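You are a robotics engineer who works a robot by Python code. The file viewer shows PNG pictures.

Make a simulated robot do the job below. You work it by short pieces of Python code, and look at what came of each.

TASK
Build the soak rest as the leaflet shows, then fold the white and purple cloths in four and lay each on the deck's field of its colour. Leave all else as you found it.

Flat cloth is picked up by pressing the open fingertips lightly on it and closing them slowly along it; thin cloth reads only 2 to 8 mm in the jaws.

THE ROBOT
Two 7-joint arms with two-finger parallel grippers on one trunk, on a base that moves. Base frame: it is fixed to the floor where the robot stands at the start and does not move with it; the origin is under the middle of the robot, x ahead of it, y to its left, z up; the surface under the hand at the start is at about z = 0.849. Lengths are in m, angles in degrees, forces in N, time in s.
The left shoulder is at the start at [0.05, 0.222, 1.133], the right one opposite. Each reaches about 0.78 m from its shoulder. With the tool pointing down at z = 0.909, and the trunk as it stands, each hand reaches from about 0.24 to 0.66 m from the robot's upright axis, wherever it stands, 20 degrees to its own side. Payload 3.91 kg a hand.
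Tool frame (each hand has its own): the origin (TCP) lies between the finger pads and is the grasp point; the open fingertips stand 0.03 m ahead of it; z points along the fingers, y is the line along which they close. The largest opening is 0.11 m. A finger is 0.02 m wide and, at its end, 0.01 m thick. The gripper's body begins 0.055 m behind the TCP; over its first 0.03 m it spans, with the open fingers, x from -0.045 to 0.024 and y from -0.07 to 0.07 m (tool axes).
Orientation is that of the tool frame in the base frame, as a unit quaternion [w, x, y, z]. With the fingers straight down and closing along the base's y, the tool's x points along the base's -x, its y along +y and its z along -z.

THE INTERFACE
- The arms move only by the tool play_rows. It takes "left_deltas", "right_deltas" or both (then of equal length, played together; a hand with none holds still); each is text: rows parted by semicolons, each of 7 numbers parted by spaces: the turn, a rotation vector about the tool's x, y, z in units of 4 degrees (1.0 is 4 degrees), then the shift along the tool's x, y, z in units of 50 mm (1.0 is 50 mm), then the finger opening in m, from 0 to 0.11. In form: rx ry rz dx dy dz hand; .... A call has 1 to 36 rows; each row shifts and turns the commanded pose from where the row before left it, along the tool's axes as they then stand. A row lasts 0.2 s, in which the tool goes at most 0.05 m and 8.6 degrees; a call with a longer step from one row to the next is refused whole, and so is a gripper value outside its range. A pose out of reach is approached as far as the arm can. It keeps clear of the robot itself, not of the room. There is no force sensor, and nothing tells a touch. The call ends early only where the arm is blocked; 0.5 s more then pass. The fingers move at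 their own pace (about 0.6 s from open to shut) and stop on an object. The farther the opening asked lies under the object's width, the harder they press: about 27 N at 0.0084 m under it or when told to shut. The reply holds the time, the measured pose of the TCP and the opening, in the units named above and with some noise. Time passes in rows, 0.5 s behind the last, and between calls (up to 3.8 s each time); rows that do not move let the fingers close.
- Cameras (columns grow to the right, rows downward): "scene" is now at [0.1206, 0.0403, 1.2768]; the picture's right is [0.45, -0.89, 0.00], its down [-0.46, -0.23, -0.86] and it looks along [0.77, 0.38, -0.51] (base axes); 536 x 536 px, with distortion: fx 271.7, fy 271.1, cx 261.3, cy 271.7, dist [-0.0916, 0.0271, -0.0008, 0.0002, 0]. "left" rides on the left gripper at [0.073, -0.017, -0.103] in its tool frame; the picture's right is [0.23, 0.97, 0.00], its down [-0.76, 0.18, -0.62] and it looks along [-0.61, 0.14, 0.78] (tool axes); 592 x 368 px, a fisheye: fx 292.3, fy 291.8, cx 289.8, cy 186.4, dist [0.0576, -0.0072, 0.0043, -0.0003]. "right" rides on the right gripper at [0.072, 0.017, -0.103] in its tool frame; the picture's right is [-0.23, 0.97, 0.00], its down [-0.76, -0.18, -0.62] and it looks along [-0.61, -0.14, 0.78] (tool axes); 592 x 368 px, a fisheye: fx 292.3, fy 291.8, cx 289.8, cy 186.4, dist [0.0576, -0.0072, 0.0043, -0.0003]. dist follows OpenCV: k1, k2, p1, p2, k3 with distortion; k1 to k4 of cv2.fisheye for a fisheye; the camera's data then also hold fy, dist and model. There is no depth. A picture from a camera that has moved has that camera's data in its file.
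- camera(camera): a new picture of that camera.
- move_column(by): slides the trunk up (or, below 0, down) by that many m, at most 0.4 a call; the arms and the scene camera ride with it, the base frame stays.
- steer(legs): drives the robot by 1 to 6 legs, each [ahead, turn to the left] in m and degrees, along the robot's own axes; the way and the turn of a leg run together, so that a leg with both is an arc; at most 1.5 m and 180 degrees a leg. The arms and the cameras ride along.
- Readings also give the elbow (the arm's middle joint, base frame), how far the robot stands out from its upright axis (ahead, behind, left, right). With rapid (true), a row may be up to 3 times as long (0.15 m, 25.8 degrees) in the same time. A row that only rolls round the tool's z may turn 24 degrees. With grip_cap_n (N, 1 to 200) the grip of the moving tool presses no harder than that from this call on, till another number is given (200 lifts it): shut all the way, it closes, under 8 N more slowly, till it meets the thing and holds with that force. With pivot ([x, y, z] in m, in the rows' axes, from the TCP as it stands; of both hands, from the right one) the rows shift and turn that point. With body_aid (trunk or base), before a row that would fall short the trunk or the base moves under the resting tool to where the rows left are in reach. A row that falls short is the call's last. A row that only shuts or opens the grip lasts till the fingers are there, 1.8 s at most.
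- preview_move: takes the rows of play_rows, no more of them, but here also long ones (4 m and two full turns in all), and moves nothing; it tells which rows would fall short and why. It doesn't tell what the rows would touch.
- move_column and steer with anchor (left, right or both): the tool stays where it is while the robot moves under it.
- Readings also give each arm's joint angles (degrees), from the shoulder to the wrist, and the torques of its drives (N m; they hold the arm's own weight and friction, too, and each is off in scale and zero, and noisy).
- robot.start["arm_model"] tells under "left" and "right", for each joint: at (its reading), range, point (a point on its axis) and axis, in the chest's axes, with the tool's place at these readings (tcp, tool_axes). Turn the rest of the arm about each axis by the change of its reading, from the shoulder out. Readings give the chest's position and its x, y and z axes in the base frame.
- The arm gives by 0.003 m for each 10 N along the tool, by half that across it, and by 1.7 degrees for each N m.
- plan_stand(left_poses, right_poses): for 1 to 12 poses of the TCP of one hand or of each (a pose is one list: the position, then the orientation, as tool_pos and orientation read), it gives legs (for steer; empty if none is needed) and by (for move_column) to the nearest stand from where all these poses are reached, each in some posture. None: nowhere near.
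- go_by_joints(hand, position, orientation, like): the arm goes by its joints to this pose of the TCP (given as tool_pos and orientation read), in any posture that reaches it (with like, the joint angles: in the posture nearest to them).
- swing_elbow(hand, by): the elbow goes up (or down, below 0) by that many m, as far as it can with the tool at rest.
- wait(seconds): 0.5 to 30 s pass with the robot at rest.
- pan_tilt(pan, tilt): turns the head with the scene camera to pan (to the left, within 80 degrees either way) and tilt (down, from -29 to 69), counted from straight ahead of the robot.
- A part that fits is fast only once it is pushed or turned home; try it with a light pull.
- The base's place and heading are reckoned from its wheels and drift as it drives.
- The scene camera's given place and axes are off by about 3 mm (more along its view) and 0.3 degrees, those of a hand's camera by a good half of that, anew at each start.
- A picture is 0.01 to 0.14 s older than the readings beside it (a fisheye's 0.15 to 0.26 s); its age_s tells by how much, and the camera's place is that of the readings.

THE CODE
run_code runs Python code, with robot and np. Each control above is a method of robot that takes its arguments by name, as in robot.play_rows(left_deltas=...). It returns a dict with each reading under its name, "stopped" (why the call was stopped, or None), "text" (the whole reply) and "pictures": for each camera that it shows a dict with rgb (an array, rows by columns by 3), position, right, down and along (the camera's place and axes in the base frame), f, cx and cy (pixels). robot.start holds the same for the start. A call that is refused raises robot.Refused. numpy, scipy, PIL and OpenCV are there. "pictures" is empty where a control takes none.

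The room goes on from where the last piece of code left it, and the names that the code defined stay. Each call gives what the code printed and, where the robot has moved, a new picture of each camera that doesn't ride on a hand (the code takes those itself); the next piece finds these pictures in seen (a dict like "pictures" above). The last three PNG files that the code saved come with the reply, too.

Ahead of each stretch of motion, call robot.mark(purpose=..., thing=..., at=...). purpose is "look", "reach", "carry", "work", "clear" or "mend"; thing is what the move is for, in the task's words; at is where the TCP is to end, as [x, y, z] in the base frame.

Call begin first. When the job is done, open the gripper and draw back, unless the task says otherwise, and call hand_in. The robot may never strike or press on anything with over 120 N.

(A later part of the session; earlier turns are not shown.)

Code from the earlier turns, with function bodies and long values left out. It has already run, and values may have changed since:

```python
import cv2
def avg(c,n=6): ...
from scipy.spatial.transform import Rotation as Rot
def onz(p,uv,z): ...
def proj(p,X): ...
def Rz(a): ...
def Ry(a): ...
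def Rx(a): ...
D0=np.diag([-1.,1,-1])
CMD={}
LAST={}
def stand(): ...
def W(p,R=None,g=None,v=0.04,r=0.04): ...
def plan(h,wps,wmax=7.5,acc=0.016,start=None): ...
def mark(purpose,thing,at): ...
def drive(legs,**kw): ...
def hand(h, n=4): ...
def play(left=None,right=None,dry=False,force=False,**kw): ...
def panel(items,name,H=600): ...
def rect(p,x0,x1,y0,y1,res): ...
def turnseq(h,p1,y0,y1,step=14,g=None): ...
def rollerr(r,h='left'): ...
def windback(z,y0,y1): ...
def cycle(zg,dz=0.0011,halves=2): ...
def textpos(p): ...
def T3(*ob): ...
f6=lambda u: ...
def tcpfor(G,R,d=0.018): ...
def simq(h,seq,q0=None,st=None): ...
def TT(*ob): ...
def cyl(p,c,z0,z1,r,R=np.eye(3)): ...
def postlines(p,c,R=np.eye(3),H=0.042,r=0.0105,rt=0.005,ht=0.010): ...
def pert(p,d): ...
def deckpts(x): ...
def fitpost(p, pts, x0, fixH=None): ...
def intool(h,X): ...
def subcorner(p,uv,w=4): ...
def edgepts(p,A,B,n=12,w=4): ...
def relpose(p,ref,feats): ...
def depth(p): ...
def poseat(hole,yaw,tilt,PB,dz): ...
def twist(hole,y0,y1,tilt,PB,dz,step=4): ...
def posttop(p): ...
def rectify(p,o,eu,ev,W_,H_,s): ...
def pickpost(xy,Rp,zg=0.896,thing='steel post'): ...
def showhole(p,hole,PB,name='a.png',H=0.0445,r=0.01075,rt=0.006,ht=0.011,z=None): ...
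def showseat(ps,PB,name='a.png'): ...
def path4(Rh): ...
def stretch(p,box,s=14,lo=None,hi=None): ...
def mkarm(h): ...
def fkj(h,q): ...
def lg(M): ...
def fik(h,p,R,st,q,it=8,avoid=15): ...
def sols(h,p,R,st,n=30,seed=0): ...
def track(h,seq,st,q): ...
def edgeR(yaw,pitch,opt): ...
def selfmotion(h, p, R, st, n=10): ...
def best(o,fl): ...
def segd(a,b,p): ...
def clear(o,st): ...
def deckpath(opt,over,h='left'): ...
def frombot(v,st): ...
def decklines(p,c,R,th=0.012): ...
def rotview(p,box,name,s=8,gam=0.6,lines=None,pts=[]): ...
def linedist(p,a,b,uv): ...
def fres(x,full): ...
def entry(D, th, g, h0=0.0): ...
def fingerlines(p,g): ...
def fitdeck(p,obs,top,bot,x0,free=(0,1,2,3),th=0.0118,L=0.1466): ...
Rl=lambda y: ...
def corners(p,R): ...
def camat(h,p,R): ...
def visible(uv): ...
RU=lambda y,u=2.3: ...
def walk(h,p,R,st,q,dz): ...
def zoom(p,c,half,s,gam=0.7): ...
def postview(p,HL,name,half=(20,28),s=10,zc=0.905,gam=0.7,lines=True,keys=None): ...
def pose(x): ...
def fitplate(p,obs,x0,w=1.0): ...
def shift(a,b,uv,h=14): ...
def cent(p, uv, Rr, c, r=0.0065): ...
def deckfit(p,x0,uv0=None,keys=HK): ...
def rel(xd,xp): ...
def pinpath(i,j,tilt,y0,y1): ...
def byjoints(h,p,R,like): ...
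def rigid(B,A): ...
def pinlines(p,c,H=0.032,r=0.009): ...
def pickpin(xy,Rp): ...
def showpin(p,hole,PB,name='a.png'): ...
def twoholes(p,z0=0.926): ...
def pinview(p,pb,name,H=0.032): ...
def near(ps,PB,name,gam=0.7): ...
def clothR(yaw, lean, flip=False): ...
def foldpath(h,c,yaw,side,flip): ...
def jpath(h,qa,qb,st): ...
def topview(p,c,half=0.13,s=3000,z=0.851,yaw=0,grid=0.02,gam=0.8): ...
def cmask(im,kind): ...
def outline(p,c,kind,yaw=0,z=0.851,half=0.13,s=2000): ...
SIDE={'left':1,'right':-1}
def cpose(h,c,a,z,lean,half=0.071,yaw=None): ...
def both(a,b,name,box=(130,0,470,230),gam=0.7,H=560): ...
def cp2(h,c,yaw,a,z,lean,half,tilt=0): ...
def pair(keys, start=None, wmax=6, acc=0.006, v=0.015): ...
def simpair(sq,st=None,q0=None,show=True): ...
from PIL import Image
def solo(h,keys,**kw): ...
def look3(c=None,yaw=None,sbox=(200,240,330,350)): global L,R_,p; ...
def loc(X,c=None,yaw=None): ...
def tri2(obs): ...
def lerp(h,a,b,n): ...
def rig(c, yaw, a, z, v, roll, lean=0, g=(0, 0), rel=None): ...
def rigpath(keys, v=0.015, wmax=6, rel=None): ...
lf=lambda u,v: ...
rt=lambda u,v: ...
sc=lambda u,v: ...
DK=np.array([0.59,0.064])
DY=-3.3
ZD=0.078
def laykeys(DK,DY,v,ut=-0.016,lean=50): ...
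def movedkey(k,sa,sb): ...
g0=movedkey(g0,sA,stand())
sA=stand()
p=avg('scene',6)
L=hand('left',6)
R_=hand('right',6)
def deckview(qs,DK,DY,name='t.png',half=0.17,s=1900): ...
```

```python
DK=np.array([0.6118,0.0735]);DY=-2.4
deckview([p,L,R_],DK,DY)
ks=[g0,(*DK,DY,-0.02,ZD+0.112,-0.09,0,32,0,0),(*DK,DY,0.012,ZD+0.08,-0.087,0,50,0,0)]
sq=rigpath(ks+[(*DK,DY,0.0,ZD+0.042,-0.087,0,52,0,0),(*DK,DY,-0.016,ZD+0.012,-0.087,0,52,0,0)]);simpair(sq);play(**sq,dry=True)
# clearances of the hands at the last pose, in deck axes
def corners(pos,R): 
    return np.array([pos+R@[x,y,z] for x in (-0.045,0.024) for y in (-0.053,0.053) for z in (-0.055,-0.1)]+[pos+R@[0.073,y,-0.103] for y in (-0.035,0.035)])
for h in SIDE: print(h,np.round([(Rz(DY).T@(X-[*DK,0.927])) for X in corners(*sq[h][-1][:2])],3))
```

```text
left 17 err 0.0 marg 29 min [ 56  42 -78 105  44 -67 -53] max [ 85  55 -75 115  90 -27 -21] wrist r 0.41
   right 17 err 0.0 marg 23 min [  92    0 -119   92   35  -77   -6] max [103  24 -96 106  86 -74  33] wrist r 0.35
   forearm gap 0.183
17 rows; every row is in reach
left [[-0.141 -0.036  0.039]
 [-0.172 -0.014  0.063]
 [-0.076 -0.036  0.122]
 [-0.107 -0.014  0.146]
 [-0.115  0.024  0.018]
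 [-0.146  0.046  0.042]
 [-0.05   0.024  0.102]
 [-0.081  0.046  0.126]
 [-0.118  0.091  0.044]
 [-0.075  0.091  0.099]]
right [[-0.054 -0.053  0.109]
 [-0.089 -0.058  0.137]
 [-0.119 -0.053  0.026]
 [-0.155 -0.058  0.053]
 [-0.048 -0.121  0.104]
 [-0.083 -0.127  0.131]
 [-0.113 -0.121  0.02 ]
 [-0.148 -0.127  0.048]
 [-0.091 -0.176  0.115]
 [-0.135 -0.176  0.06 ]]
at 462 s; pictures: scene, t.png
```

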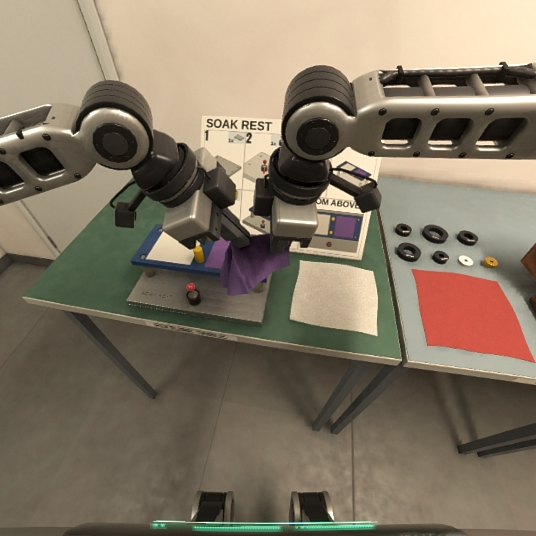

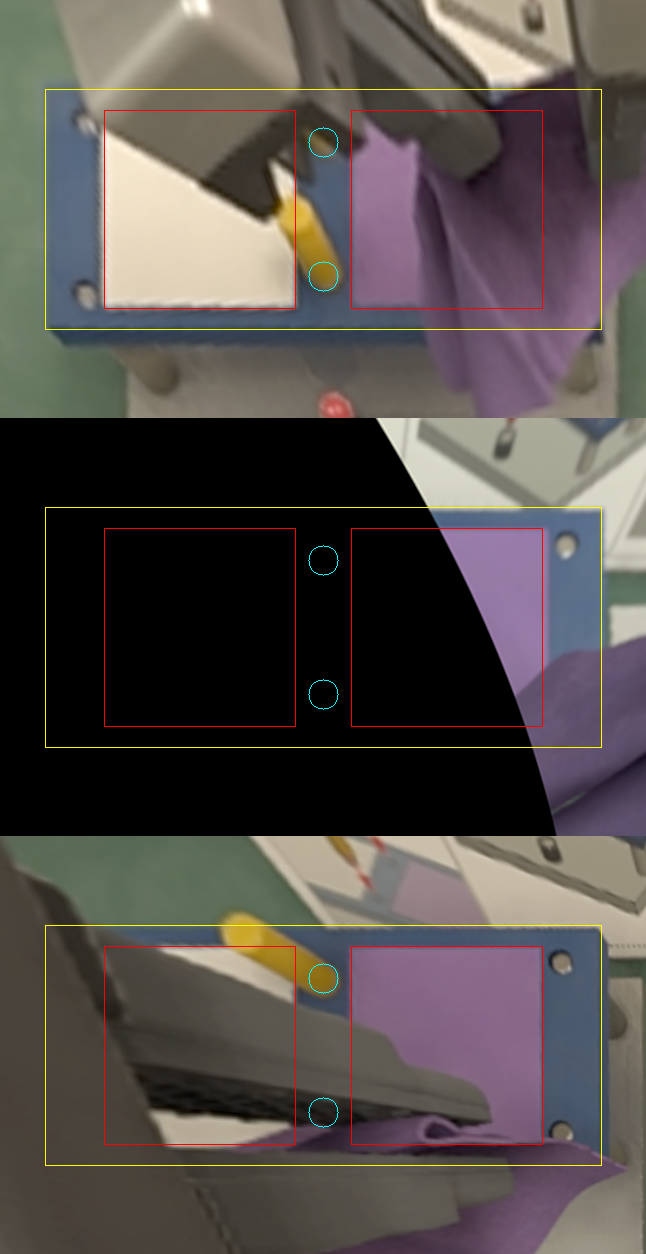

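```python
ks=[g0,(*DK,DY,-0.02,ZD+0.108,-0.09,0,34,0,0),(*DK,DY,0.008,ZD+0.07,-0.087,0,51,0,0)]
sq=rigpath(ks);mark('carry','purple cloth',sq['right'][-1][0])
r=play(**sq);g0=ks[-1]
def look4(sbox=(150,190,330,330)):
    global p,L,R_
    p=avg('scene',6);L=hand('left',6);R_=hand('right',6);both(L,R_,'h.png',box=(130,0,470,230),H=460,gam=0.65)
    Image.fromarray(cv2.resize(p['rgb'][sbox[1]:sbox[3],sbox[0]:sbox[2]],None,fx=900/(sbox[2]-sbox[0]),fy=900/(sbox[2]-sbox[0]),interpolation=cv2.INTER_CUBIC)).save('s.png')
look4()
```

```text
t 464.9 stopped None stand [ 0.0843 -0.1235  7.5912  1.213 ]
  left [0.5814 0.0516 1.0252] err mm [-0.5  0.   2.1] rot [ 0.1 -0.3 -0.1] grip 0.0018 q [66.0, 53.2, -76.7, 111.1, 58.2, -34.3, -49.2] tq [8.39, 0.69, 8.9, 2.01, -0.13, 0.55, 0.0] elbow [0.2502, 0.3524, 1.1376]
  right [ 0.5916 -0.0157  1.0148] err mm [-1.3  0.7 -0.9] rot [ 0.2 -0.   0. ] grip 0.0077 q [97.7, 3.8, -113.2, 95.8, 42.2, -75.8, 24.3] tq [10.92, -0.29, 4.17, -1.4, -0.46, -0.44, 0.02] elbow [0.4554, -0.2989, 1.2445]
at 465 s; pictures: scene, h.png, s.png
```

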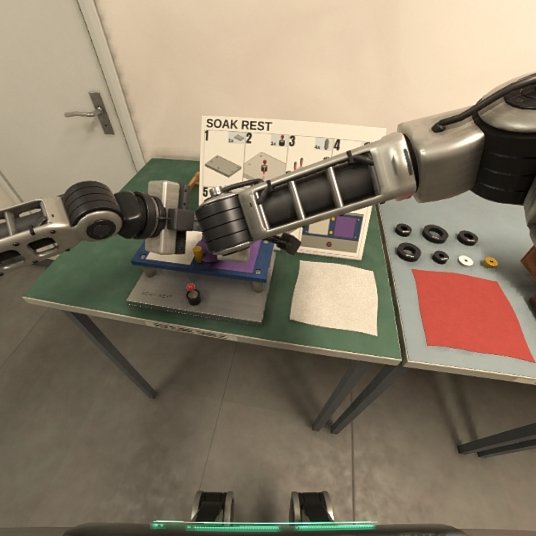

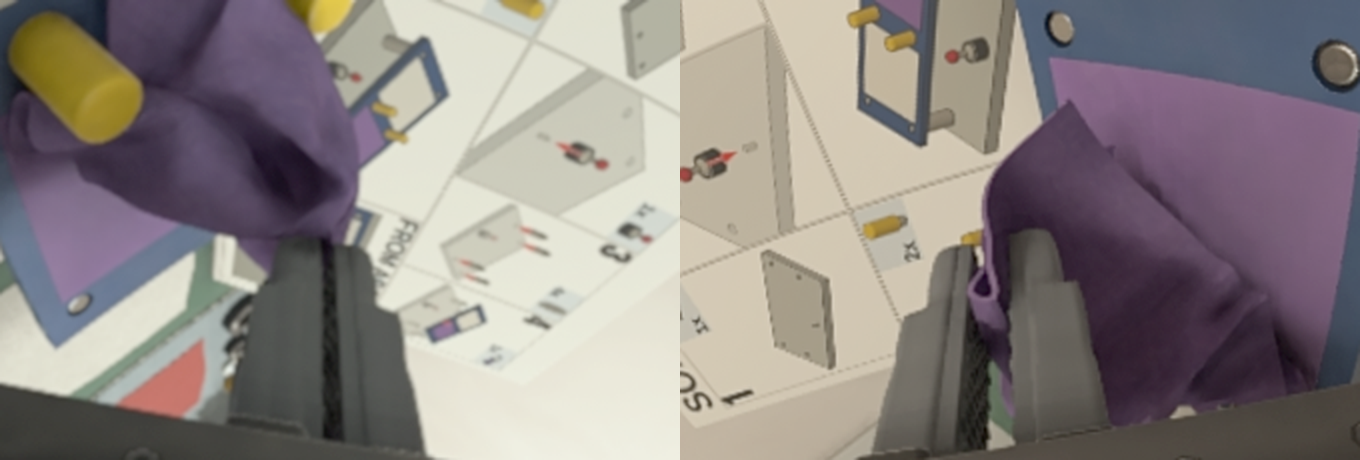

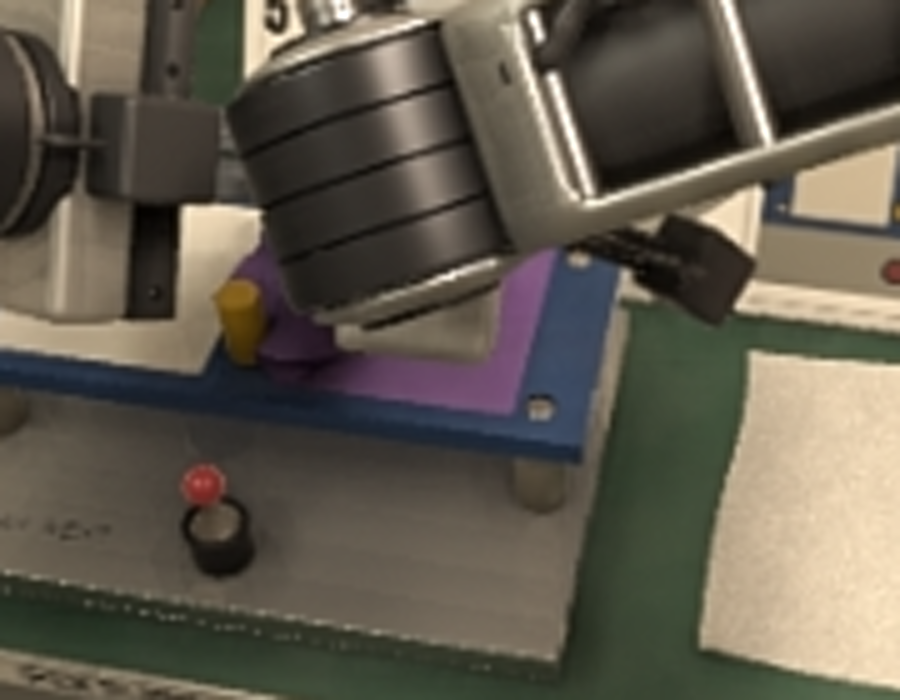

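```python
ks=[g0,(*DK,DY,0.03,ZD+0.094,-0.092,0,48,0,0),(*DK,DY,0.09,ZD+0.088,-0.094,0,42,0,0),(*DK,DY,0.106,ZD+0.066,-0.094,0,40,0,0),(*DK,DY,0.095,ZD+0.05,-0.094,0,42,0,0),(*DK,DY,0.04,ZD+0.045,-0.092,0,48,0,0)]
sq=rigpath(ks,v=0.014);simpair(sq);mark('carry','purple cloth',sq['right'][-1][0])
r=play(**sq);g0=ks[-1]
look4()
```

```text
left 17 err 0.0 marg 34 min [ 67  34 -79  77  60 -45 -72] max [ 76  53 -77 110  86 -33 -50] wrist r 0.46
   right 17 err 0.0 marg 27 min [  94    4 -114   69   43  -76   -4] max [ 100    7 -108   96   60  -60   23] wrist r 0.38
   forearm gap 0.183
t 468.9 stopped None stand [ 0.0844 -0.1235  7.5912  1.2125]
  left [0.6152 0.0452 1.0002] err mm [0.1 0.  0.2] rot [ 0.4 -0.2 -0.1] grip 0.0018 q [67.8, 46.7, -79.8, 100.5, 64.7, -33.2, -55.3] tq [8.89, 1.19, 9.87, 2.28, -0.21, 0.69, -0.03] elbow [0.2777, 0.3338, 1.1334]
  right [ 0.6244 -0.0228  0.9908] err mm [-1.3  0.  -1.1] rot [ 0.  -0.   0.2] grip 0.0077 q [94.6, 5.1, -113.7, 88.5, 43.1, -69.0, 19.1] tq [11.54, -0.39, 3.95, -1.42, -0.41, -0.36, 0.02] elbow [0.4622, -0.3038, 1.2286]
at 469 s; pictures: scene, h.png, s.png
```

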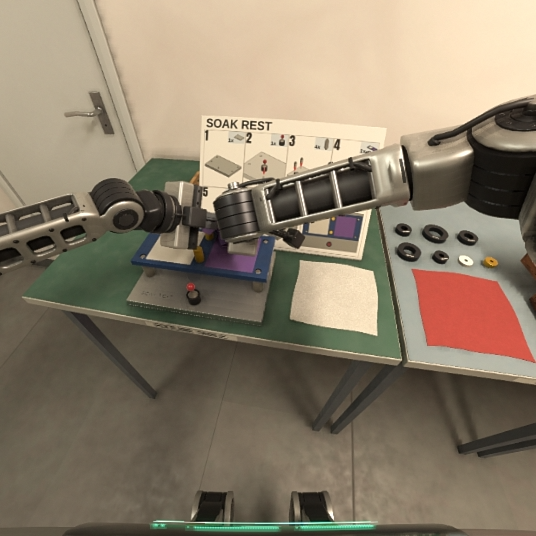

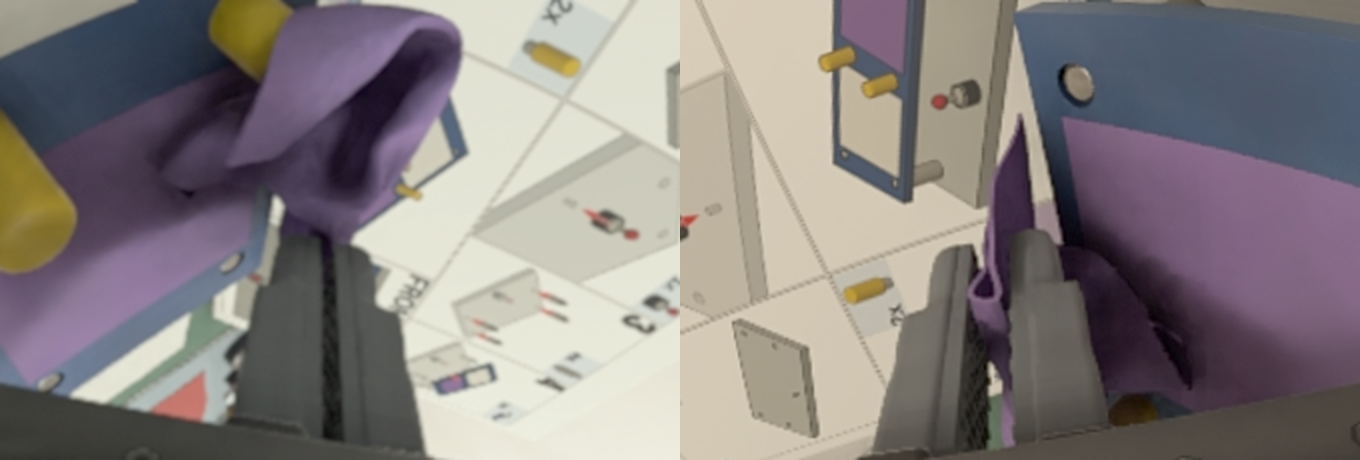

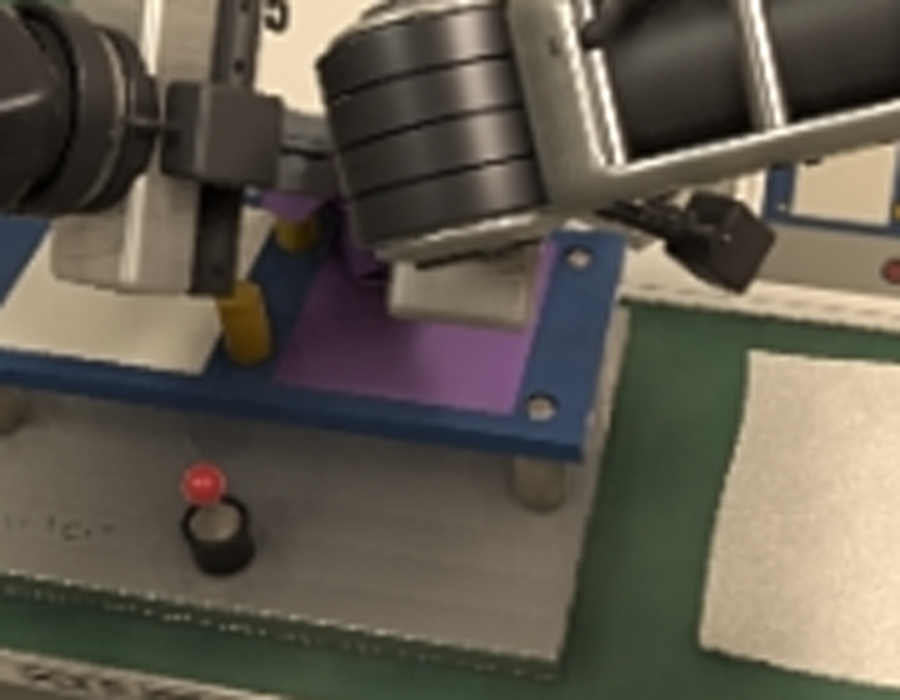

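```python
L=hand('left',10);R_=hand('right',10);p=avg('scene',10)
panel([(L,(190,0,380,150),0.5)],'h.png',H=800)
panel([(R_,(250,40,430,220),0.45)],'t.png',H=800)
panel([(p,(180,210,260,270),0.6)],'s.png',H=600)
```

```text
at 469 s; pictures: h.png, t.png, s.png
```

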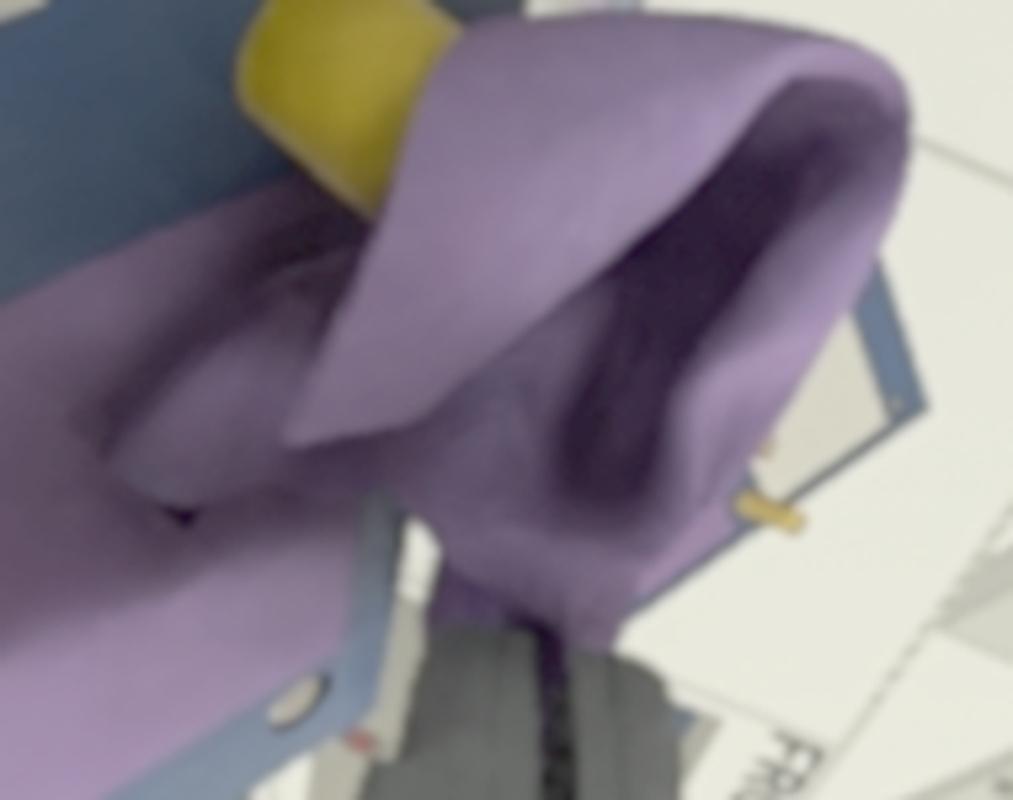

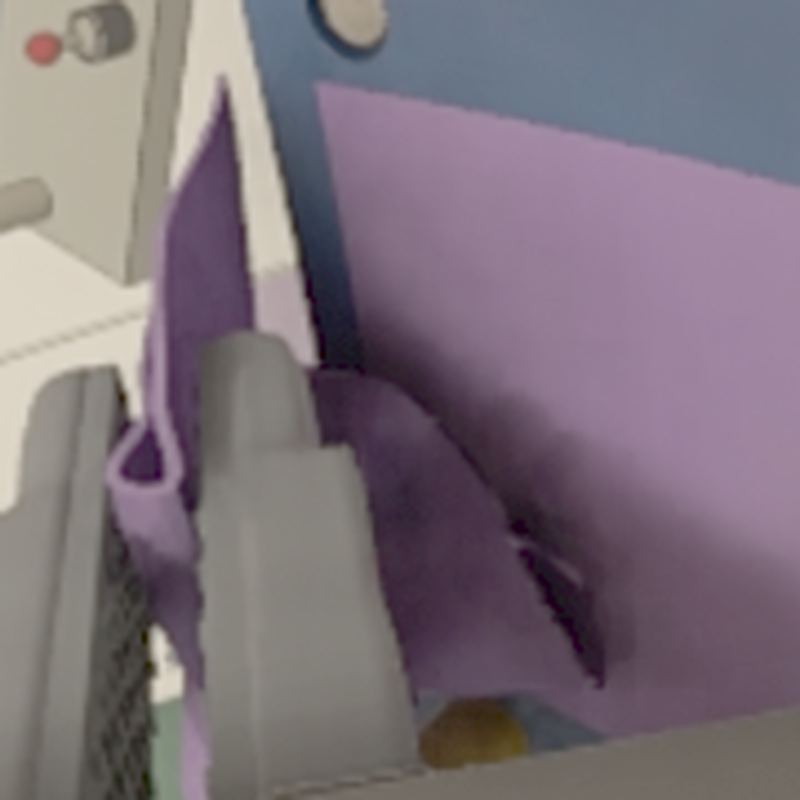

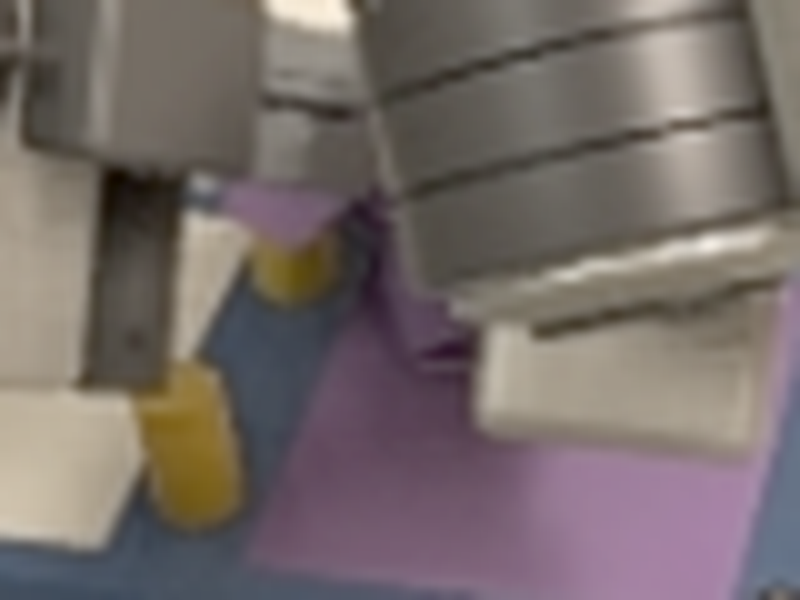

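```python
ks=[g0,(*DK,DY,0.025,ZD+0.085,-0.10,0,34,0,0),(*DK,DY,0.0,ZD+0.112,-0.11,0,10,0,0)]
sq=rigpath(ks,v=0.014);simpair(sq);mark('mend','purple cloth',sq['right'][-1][0])
r=play(**sq);g0=ks[-1]
look4((170,190,310,310))
```

```text
left 10 err 0.0 marg 40 min [ 69  34 -80  81  67 -75 -57] max [ 86  47 -77 101 103 -34 -56] wrist r 0.49
   right 10 err 0.0 marg 28 min [  95    5 -113   74   45  -79  -16] max [100  10 -96  89  92 -69  18] wrist r 0.41
   forearm gap 0.183
t 471.5 stopped None stand [ 0.0833 -0.1229  7.5912  1.2152]
  left [0.5987 0.0276 1.0836] err mm [-0.4 -0.2  0.7] rot [ 0.4 -0.1 -0.2] grip 0.0018 q [85.3, 33.1, -76.7, 80.9, 102.0, -75.5, -56.5] tq [10.6, -0.14, 8.51, 1.1, 0.32, 0.32, 0.04] elbow [0.3406, 0.2828, 1.1998]
  right [ 0.6035 -0.0398  1.0684] err mm [1.6 0.  0.1] rot [0.4 0.2 0. ] grip 0.0077 q [99.1, 9.8, -96.5, 73.9, 92.8, -78.0, -16.3] tq [11.82, -0.4, 4.16, -1.03, -0.12, 0.08, 0.07] elbow [0.4585, -0.3309, 1.2599]
at 473 s; pictures: scene, h.png, s.png
```

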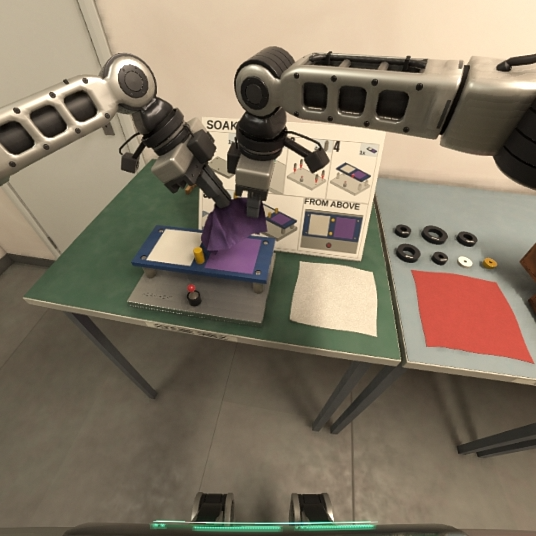

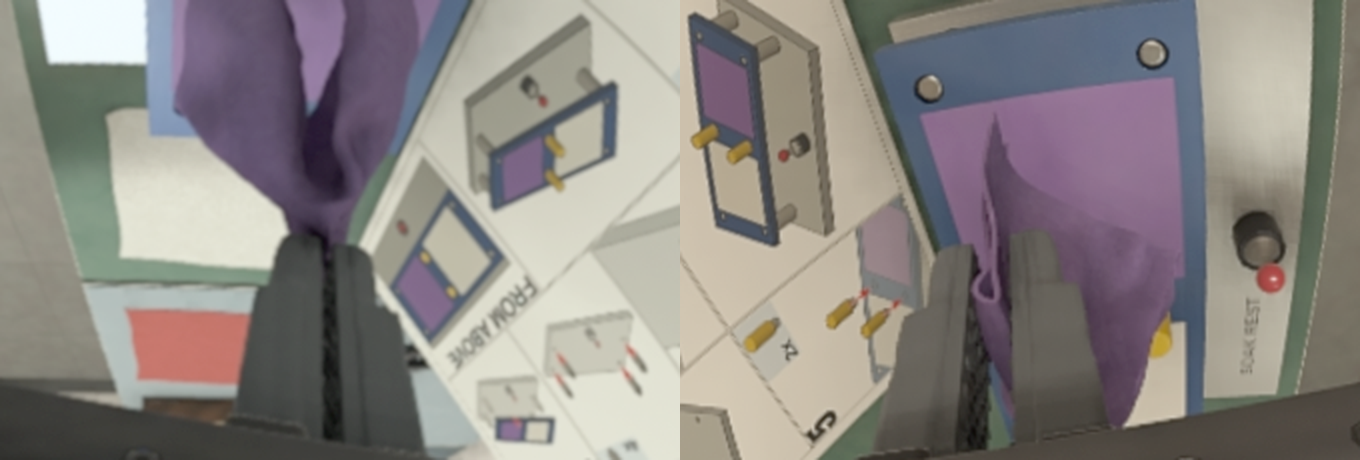

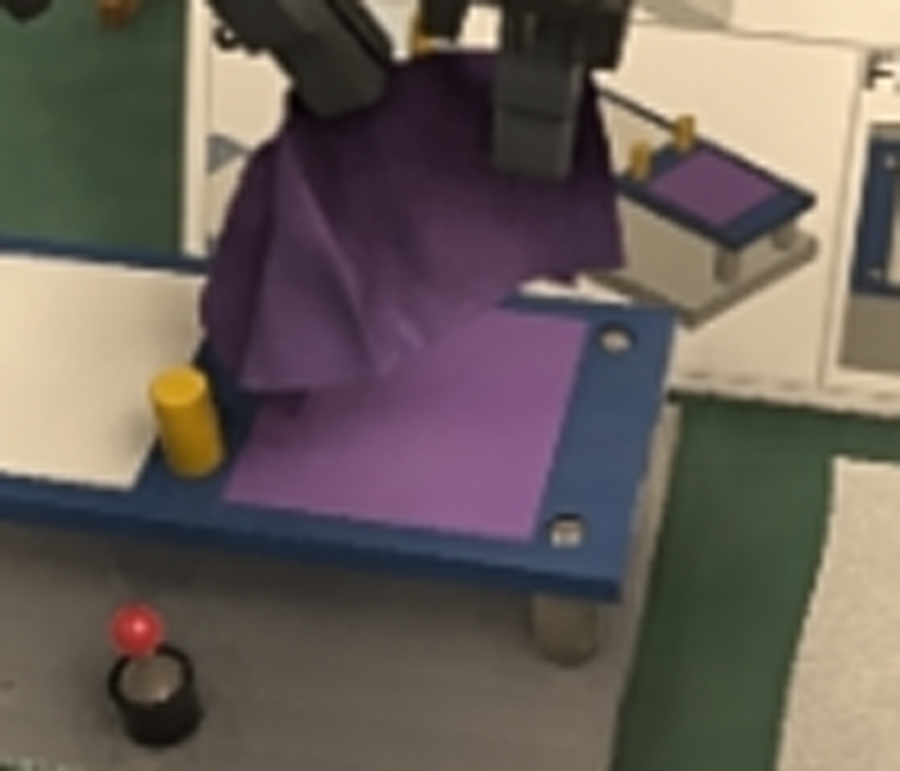

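```python
L=hand('left',10);R_=hand('right',10);p=avg('scene',12)
panel([(L,(190,0,380,150),0.5),(R_,(250,40,430,220),0.45)],'h.png',H=640)
panel([(p,(190,190,280,265),0.5)],'s.png',H=800)
```

```text
at 473 s; pictures: h.png, s.png
```

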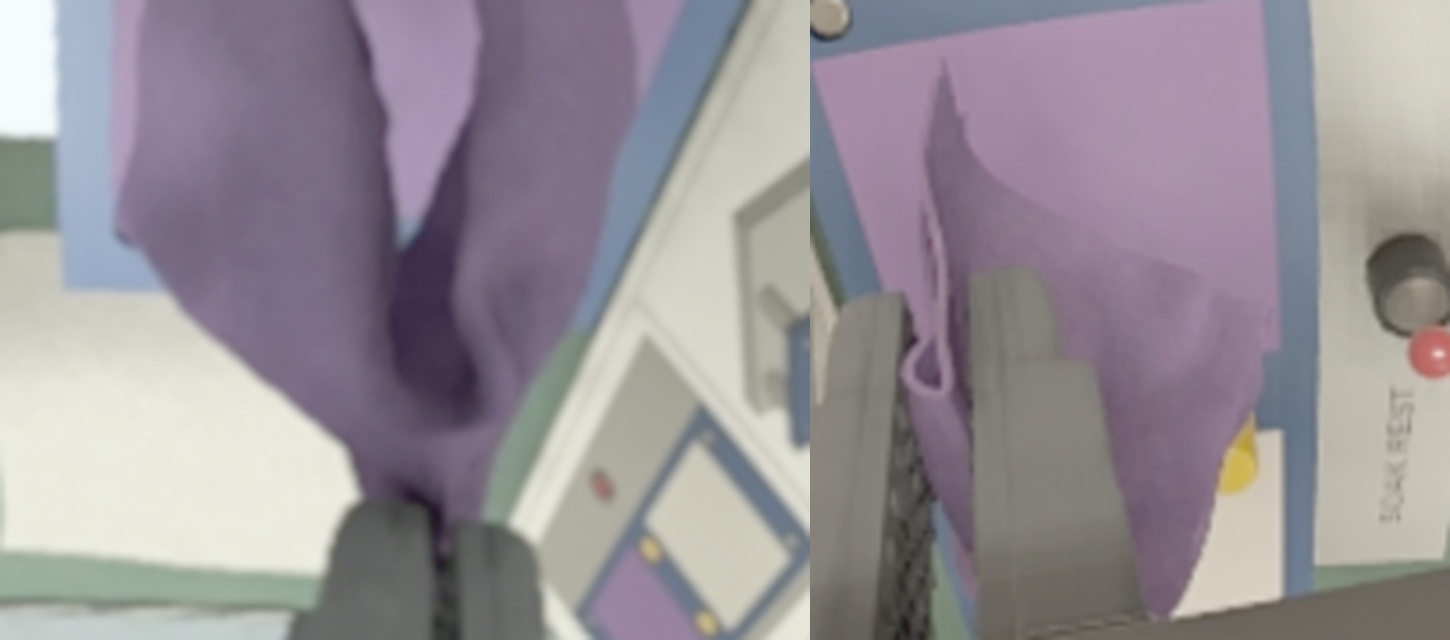

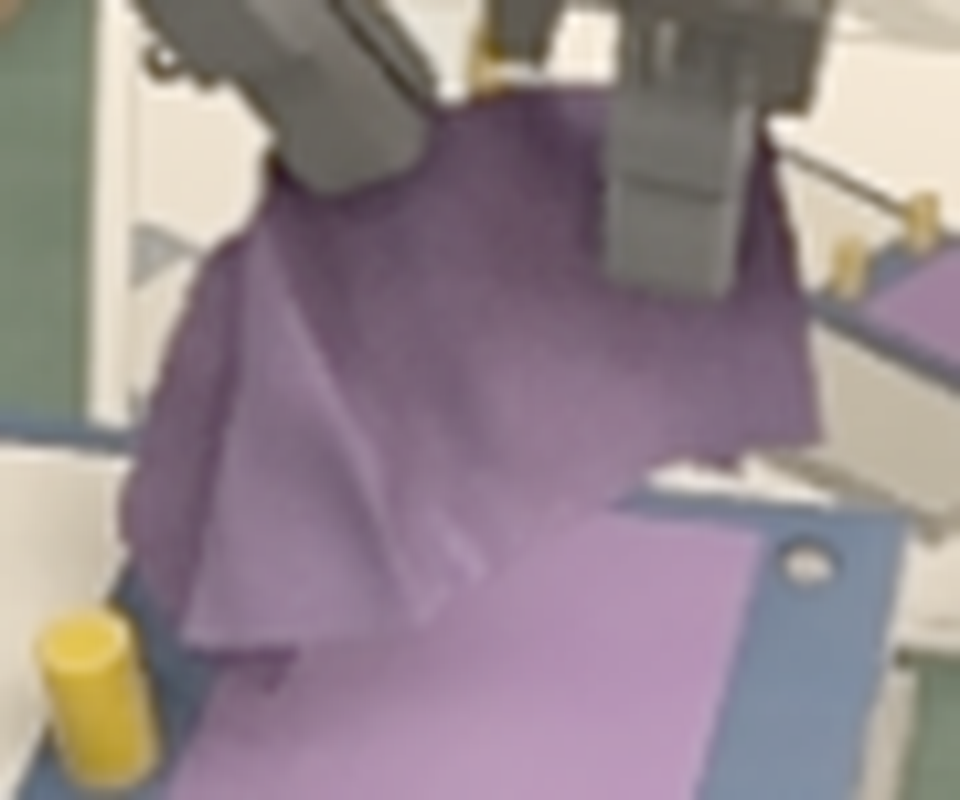

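```python
o0=CMD['right'][0]+0.03*CMD['right'][1][:,2]
lp=lambda X:np.round(Rz(DY).T@(X-o0),3)
sc=lambda u,v:(p,190+u/10.667-.5,190+v/10.667-.5);lf=lambda u,v:(L,190+u/4.267-.5,v/4.267-.5);rt=lambda u,v:(R_,250+(u-810)/3.556-.5,40+v/3.556-.5)
for nm,ob in dict(c1=[sc(822,441),rt(944,58)],c2=[sc(742,468),rt(966,115)],c3=[sc(272,692),rt(1275,310)],c3b=[sc(272,692),rt(1190,270)],f1=[sc(425,628),lf(115,232)],f1b=[sc(425,628),rt(1265,300)],f2=[sc(182,640),rt(1275,310)],apex=[sc(600,88),rt(925,392)]).items():
    X,e=tri2(ob);print(nm,lp(X),e)
print('left tip',lp(CMD['left'][0]+0.03*CMD['left'][1][:,2]))
for z in np.arange(-0.11,-0.03,0.01): X=onz(p,sc(272,692)[1:],o0[2]+z);print(lp(X),np.round((proj(R_,X)-(250,40))*3.556+(810,0)),np.round((proj(L,X)-(190,0))*4.267), round(np.linalg.norm(lp(X)-[0,0.066,0.022]),3))
```

```text
c1 [ 0.001 -0.026 -0.041] [array([0.1, 0.1]), array([-0. ,  0.5])]
c2 [ 0.002 -0.012 -0.05 ] [array([0.2, 0.1]), array([-0. ,  0.7])]
c3 [-0.049  0.062 -0.076] [array([2.4, 2.1]), array([-1.2,  7.3])]
c3b [-0.03   0.068 -0.098] [array([3.5, 2.8]), array([-1.3, 10.3])]
f1 [-0.048  0.037 -0.053] [array([-0.3,  0.3]), array([0.8, 1. ])]
f1b [-0.047  0.036 -0.053] [array([0.2, 0.2]), array([-0.1,  0.8])]
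f2 [-0.048  0.071 -0.074] [array([6.2, 5. ]), array([-2.2, 18.3])]
apex [0.005 0.006 0.018] [array([3.7, 4.4]), array([-4. , 20.7])]
left tip [-0.006  0.049  0.018]
[-0.012  0.082 -0.11 ] [1119.  329.] [ 376. -172.] 0.134
[-0.022  0.078 -0.1  ] [1154.  336.] [ 314. -131.] 0.125
[-0.031  0.074 -0.09 ] [1191.  344.] [248. -85.] 0.116
[-0.041  0.07  -0.08 ] [1232.  353.] [180. -35.] 0.11
[-0.05   0.065 -0.07 ] [1276.  363.] [109.  20.] 0.105
[-0.06   0.061 -0.06 ] [1324.  374.] [36. 79.] 0.102
[-0.07   0.057 -0.05 ] [1376.  387.] [-38. 142.] 0.101
[-0.079  0.053 -0.04 ] [1433.  401.] [-113.  210.] 0.101
at 473 s; pictures: none, as the robot has not moved
```

```python
ks=[g0,(*DK,DY,0.03,ZD+0.098,-0.108,0,22,0,0),(*DK,DY,0.008,ZD+0.052,-0.114,0,40,0,0),(*DK,DY,-0.022,ZD+0.013,-0.117,0,48,0,0)]
sq=rigpath(ks,v=0.014);simpair(sq);mark('mend','purple cloth',sq['right'][-1][0])
r=play(**sq);g0=ks[-1]
look4((170,190,310,310))
```

```text
left 13 err 0.0 marg 31 min [ 60  34 -82  81  44 -73 -60] max [ 85  50 -76 113 101 -33 -38] wrist r 0.43
   right 13 err 0.0 marg 28 min [  94    6 -119   74   37  -77  -16] max [100  11 -97 102  91 -67  32] wrist r 0.34
   forearm gap 0.183
t 475.9 stopped None stand [ 0.0829 -0.1235  7.5912  1.2131]
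  left [0.5522 0.0223 0.9684] err mm [ 0.1 -0.5  0.4] rot [ 0.2 -0.2  0.1] grip 0.0018 q [60.2, 50.5, -81.0, 113.4, 43.4, -33.6, -37.1] tq [7.17, 0.84, 8.14, 2.44, -0.28, 0.59, -0.08] elbow [0.2534, 0.3429, 1.1191]
  right [ 0.564  -0.0439  0.9603] err mm [1.3 1.3 0.4] rot [ 0.1 -0.1 -0. ] grip 0.0073 q [93.0, 6.8, -117.9, 102.3, 37.0, -76.3, 31.4] tq [8.93, -0.97, 3.2, 0.36, -0.09, -0.07, 0.07] elbow [0.4596, -0.3141, 1.2185]
at 476 s; pictures: scene, h.png, s.png
```

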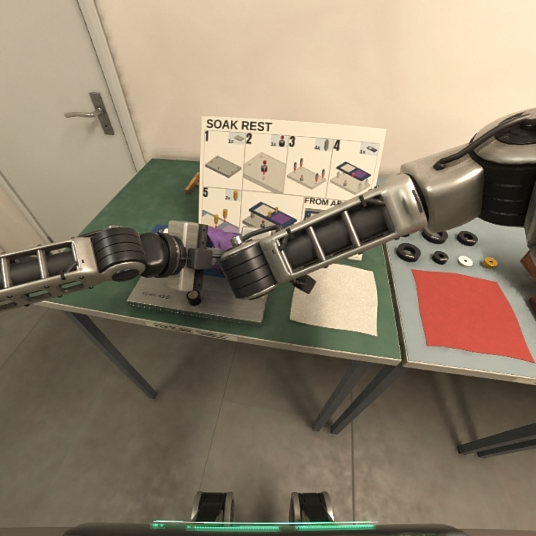

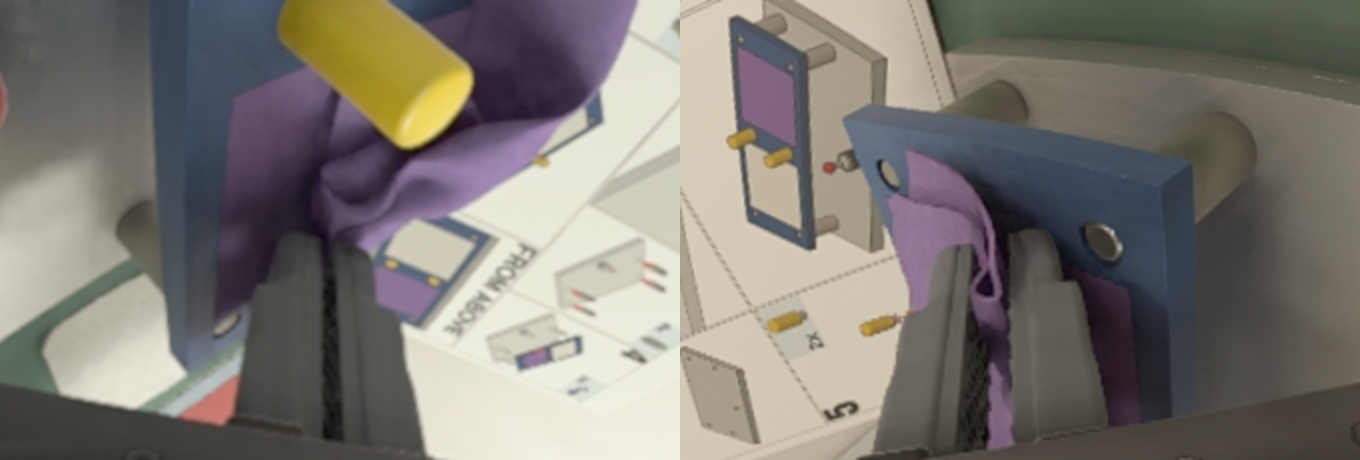

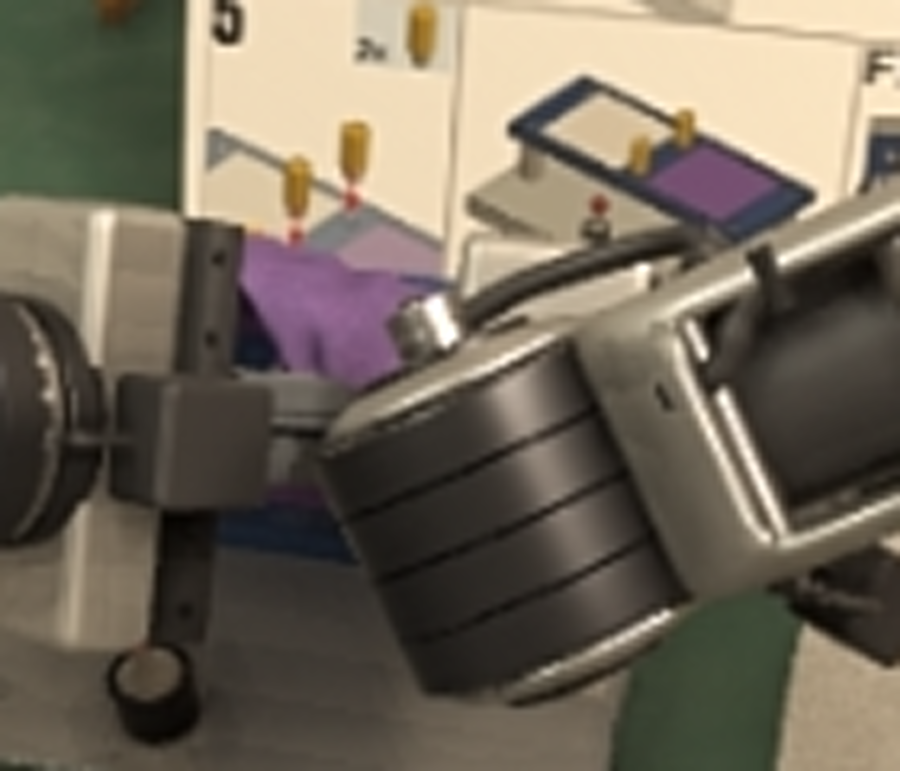

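```python
klerp=lerp
def lerp(a,b,t):
    return (a[0]+(b[0]-a[0])*t,a[1]@Rot.from_rotvec(Rot.from_matrix(a[1].T@b[1]).as_rotvec()*t).as_matrix(),a[2]+(b[2]-a[2])*t)
up=np.array([0,0,1.]);bk=Rz(DY)@[-np.sin(np.radians(48)),0,np.cos(np.radians(48))]
sA=stand();sB=(sA[0],sA[1],-8.0,sA[3])
cw=np.array([0.58,-0.22])
kw_=movedkey((*cw,-6,-0.03,0.17,0,0.0735,0,0.03),sB,sA)   # where the hands wait, before the base turns
sq={}
for h in SIDE:
    P0,R0=CMD[h];e=cp2(h,kw_[:2],*kw_[2:8])
    pre=[(P0+up*0.002,R0,0.012),(P0+up*0.005,R0,0.021)]
    sq[h]=pre+plan(h,[W(P0+up*0.012+bk*0.045,R0,0.026,0.015,0.02),W(e[0]+[0,0,0.0],e[1],0.03,0.03)],start=pre[-1],wmax=6)
n=max(map(len,sq.values()));print([len(v) for v in sq.values()],kw_)
for h in sq: sq[h]+=[sq[h][-1]]*(n-len(sq[h]))
simpair(sq)
print([round(np.linalg.norm((a[0]-0.07*a[1][:,2])-(b[0]-0.07*b[1][:,2])),3) for a,b in zip(sq['left'],sq['right'])])
print(np.round([Rz(DY).T@(a[0]+0.03*a[1][:,2]-[*DK,0.927]) for a in sq['left']],3))
```

```text
[16, 15] (np.float64(0.5876450998146516), np.float64(-0.08284235357159346), np.float64(9.591235655139272), -0.03, 0.17, 0, 0.0735, 0, 0.03)
   left 16 err 0.0 marg 17 min [ 61  19 -81  85  44 -98 -38] max [ 87  55 -79 123  86 -34 -22] wrist r 0.4
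   right 16 err 0.0 marg 29 min [  93    7 -118   89   37  -83  -32] max [ 103   27 -103  111  101  -72   32] wrist r 0.32
   forearm gap 0.147
[np.float64(0.11), np.float64(0.11), np.float64(0.11), np.float64(0.11), np.float64(0.11), np.float64(0.114), np.float64(0.12), np.float64(0.125), np.float64(0.131), np.float64(0.136), np.float64(0.142), np.float64(0.147), np.float64(0.151), np.float64(0.151), np.float64(0.149), np.float64(0.147)]
[[-0.038 -0.068  0.025]
 [-0.038 -0.068  0.028]
 [-0.046 -0.068  0.037]
 [-0.056 -0.068  0.048]
 [-0.067 -0.068  0.061]
 [-0.07  -0.07   0.067]
 [-0.068 -0.073  0.069]
 [-0.067 -0.075  0.071]
 [-0.066 -0.077  0.074]
 [-0.065 -0.08   0.076]
 [-0.064 -0.082  0.079]
 [-0.063 -0.084  0.082]
 [-0.063 -0.087  0.085]
 [-0.062 -0.089  0.089]
 [-0.062 -0.091  0.091]
 [-0.062 -0.092  0.092]]
at 476 s; pictures: none, as the robot has not moved
```

```python
mark('clear','purple cloth',sq['right'][-1][0])
r=play(**sq)
p=avg('scene',6);pP=p
Image.fromarray(cv2.resize(p['rgb'][190:310,150:310],None,fx=6,fy=6,interpolation=cv2.INTER_CUBIC)).save('s.png')
```

```text
t 479.4 stopped None stand [ 0.0841 -0.1227  7.5912  1.2128]
  left [ 0.545  -0.0135  1.0483] err mm [-0.8  1.9 -0.7] rot [0.1 0.1 0.1] grip 0.0296 q [86.0, 18.5, -79.6, 85.3, 85.5, -98.9, -21.8] tq [10.4, -0.4, 8.13, 0.78, -0.03, 0.0, 0.03] elbow [0.3785, 0.2166, 1.1966]
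  right [ 0.5696 -0.1596  1.0475] err mm [-0.7  0.7 -1.5] rot [ 0.3  0.  -0. ] grip 0.0299 q [102.0, 27.2, -102.1, 89.5, 101.0, -83.4, -31.5] tq [11.54, -0.32, 4.18, -0.89, -0.05, 0.02, 0.09] elbow [0.4452, -0.4193, 1.2661]
at 479 s; pictures: scene, s.png
```

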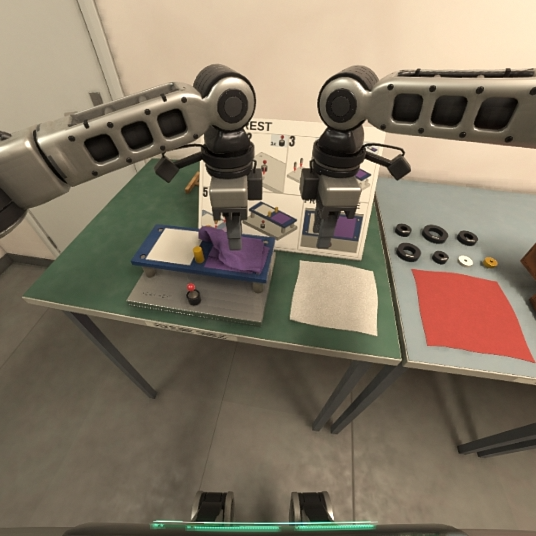

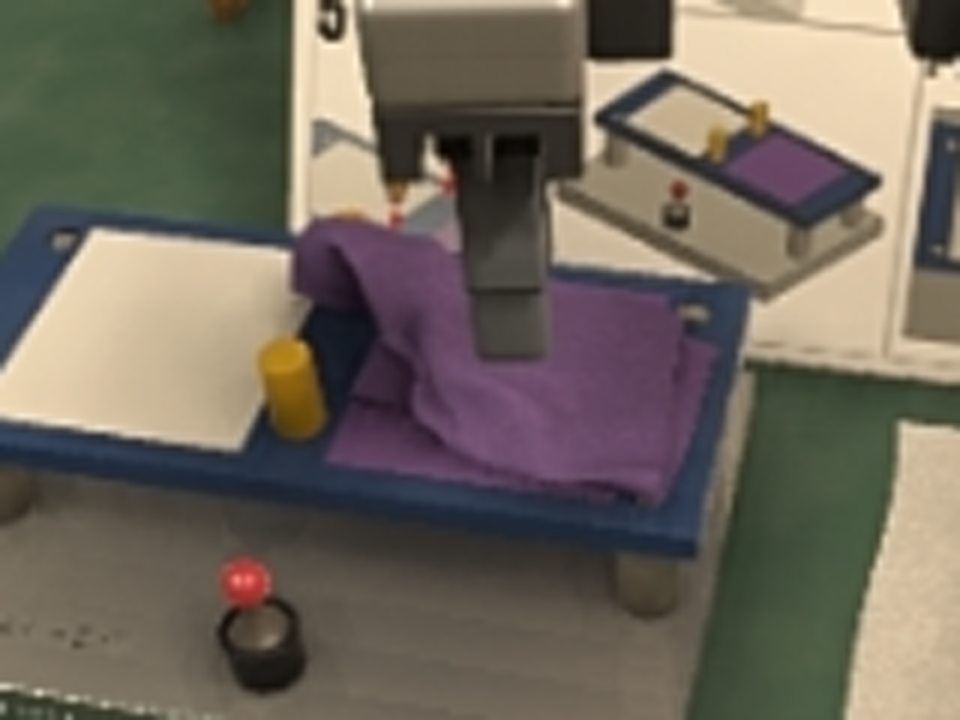

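```python
def flippose(h,DK,DY,u,v,z,phi,beta,yawc=0):
    # outer hand: fingertip at (u,v,z) in deck axes; the held half turned by phi about the fold line; beta = tool raised off the cloth's plane
    s=SIDE[h];R=Rz(DY+yawc)@Rx(s*phi)@Ry(-(90-beta))@Rz(-90*s)@D0
    return np.array([DK[0],DK[1],0.927])+Rz(DY)@[u,v,z]-0.03*R[:,2],R
def flipseq(h,DK,DY,u,vf,rad,phis,z0=0.011,z1=0.022,b0=38,b1=-36):
    s=SIDE[h];o=[]
    for ph in phis:
        t=ph/180;be=np.interp(ph,[0,45,90,130,180],[b0,14,-14,-30,b1])
        o.append(flippose(h,DK,DY,u,s*(vf+rad*np.cos(np.radians(ph))),z0+(z1-z0)*t+rad*0.95*np.sin(np.radians(ph)),ph,be)+(0,))
    return o
print(np.round(flippose('left',DK,DY,0,0,0,0,38)[1]-cp2('left',DK,DY,0,0,52,0,0)[1],3))
sA=stand();qn={h:LAST[h+'_joint angles'] for h in SIDE}
for st in ((0.084,-0.123,20),(0.084,-0.123,32),(0.084,-0.123,42),(0.09,0.0,15),(0.09,0.05,25),(0.06,0.15,-3),(0.06,0.1,10)):
    st=(*st,sA[3]);print(st)
    k=movedkey((*kw_[:2],kw_[2],-0.03,0.19,0,0.0735,0,0),sA,st);c=DK+(Rz(DY)@[0,0.11,0])[:2]
    sq=pair([k,(*c,DY,0.05,ZD+0.09,15,0.0735,0,0),(*c,DY,-0.03,ZD+0.011,52,0.0735,0,0)])
    q=simpair(sq,st,qn)
    simpair({'left':flipseq('left',DK,DY,-0.03,0.11,0.0735,np.arange(0,181,6))},st,q)
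```

```text
[[0. 0. 0.]
 [0. 0. 0.]
 [0. 0. 0.]]
(0.084, -0.123, 20, 1.2128)
   left 27 err 0.0018 marg 6 min [  63   -3  -82    8   40 -100 -102] max [ 93  51 -79  96  87 -36 -25] wrist r 0.48
   right 27 err 0.0015 marg 1 min [  94  -22 -125    8   56  -87  -41] max [ 104   26 -101   86  103  -72   33] wrist r 0.41
   forearm gap 0.142
   left 31 err 0.0 marg 4 min [  50   18 -143   96  -74  -44 -145] max [110  53 -77 109  40 -12 -40] wrist r 0.4
(0.084, -0.123, 32, 1.2128)
   left 26 err 0.0455 marg 2 min [  72  -16  -91    4   48 -100 -107] max [ 94  32 -79  83  88 -32 -25] wrist r 0.48
   right 26 err 0.0 marg 18 min [  99   -3 -129   52   59  -86  -32] max [ 104   26 -101   87  103  -74   43] wrist r 0.41
   forearm gap 0.138
   left 31 err 0.0 marg 8 min [  54   21  -90   83 -156  -39  -55] max [ 72  35 -77  97  48  51 -29] wrist r 0.4
(0.084, -0.123, 42, 1.2128)
   left 29 err 0.0975 marg 9 min [  73  -14  -90   19   59 -100 -104] max [ 93  17 -79  82  87 -30 -25] wrist r 0.48
   right 29 err 0.0 marg 19 min [  98   11 -128   67   55  -89  -32] max [ 104   28 -101   96  103  -77   48] wrist r 0.41
   forearm gap 0.141
   left 31 err 0.0 marg 12 min [  41    7  -90   70 -152  -33  -69] max [ 73  20 -52  86  59  48 -44] wrist r 0.4
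(0.09, 0.0, 15, 1.2128)
   left 22 err 0.0 marg 15 min [  64   12  -86   52   21 -100  -68] max [ 90  46 -79 111  87 -53 -23] wrist r 0.42
   right 22 err 0.0 marg 20 min [ 100   -2 -127   61   48  -86  -32] max [ 104   26 -101   99  103  -71   43] wrist r 0.34
   forearm gap 0.147
   left 31 err 0.0 marg 10 min [  63    4 -137  110  -47  -71 -141] max [109  46 -86 116  24 -41 -22] wrist r 0.34
(0.09, 0.05, 25, 1.2128)
   left 22 err 0.0 marg 8 min [  71  -15  -94   24   22 -100  -77] max [ 91  25 -79 102  87 -55 -19] wrist r 0.39
   right 22 err 0.0 marg 21 min [  96   21 -126   80   39  -93  -32] max [ 105   35 -101  118  103  -75   47] wrist r 0.33
   forearm gap 0.147
   left 31 err 0.0 marg 6 min [  71  -17 -138   97  -38  -75 -141] max [113  25 -94 106  33 -43 -19] wrist r 0.32
(0.06, 0.15, -3, 1.2128)
   left 22 err 0.0 marg 15 min [  70   18  -95   64   15 -100  -47] max [ 89  42 -79 117  87 -73   0] wrist r 0.37
   right 22 err 0.0 marg 22 min [  97    1 -125   49   33  -86  -45] max [ 104   26 -101  104  103  -61   30] wrist r 0.35
   forearm gap 0.147
   left 31 err 0.0 marg 11 min [  70   -4 -136  101  -24 -101 -138] max [108  42 -95 117  41 -63   0] wrist r 0.32
(0.06, 0.1, 10, 1.2128)
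   left 21 err 0.0 marg 15 min [  71    4  -94   45   18 -100  -62] max [ 90  34 -79 108  87 -64  -9] wrist r 0.39
   right 21 err 0.0 marg 21 min [  97   14 -126   63   35  -86  -35] max [ 104   26 -101  108  103  -67   36] wrist r 0.35
   forearm gap 0.147
   left 31 err 0.0 marg 10 min [  71  -11 -137   97  -30  -87 -140] max [110  34 -94 110  38 -51  -9] wrist r 0.33
at 479 s; pictures: none, as the robot has not moved
```

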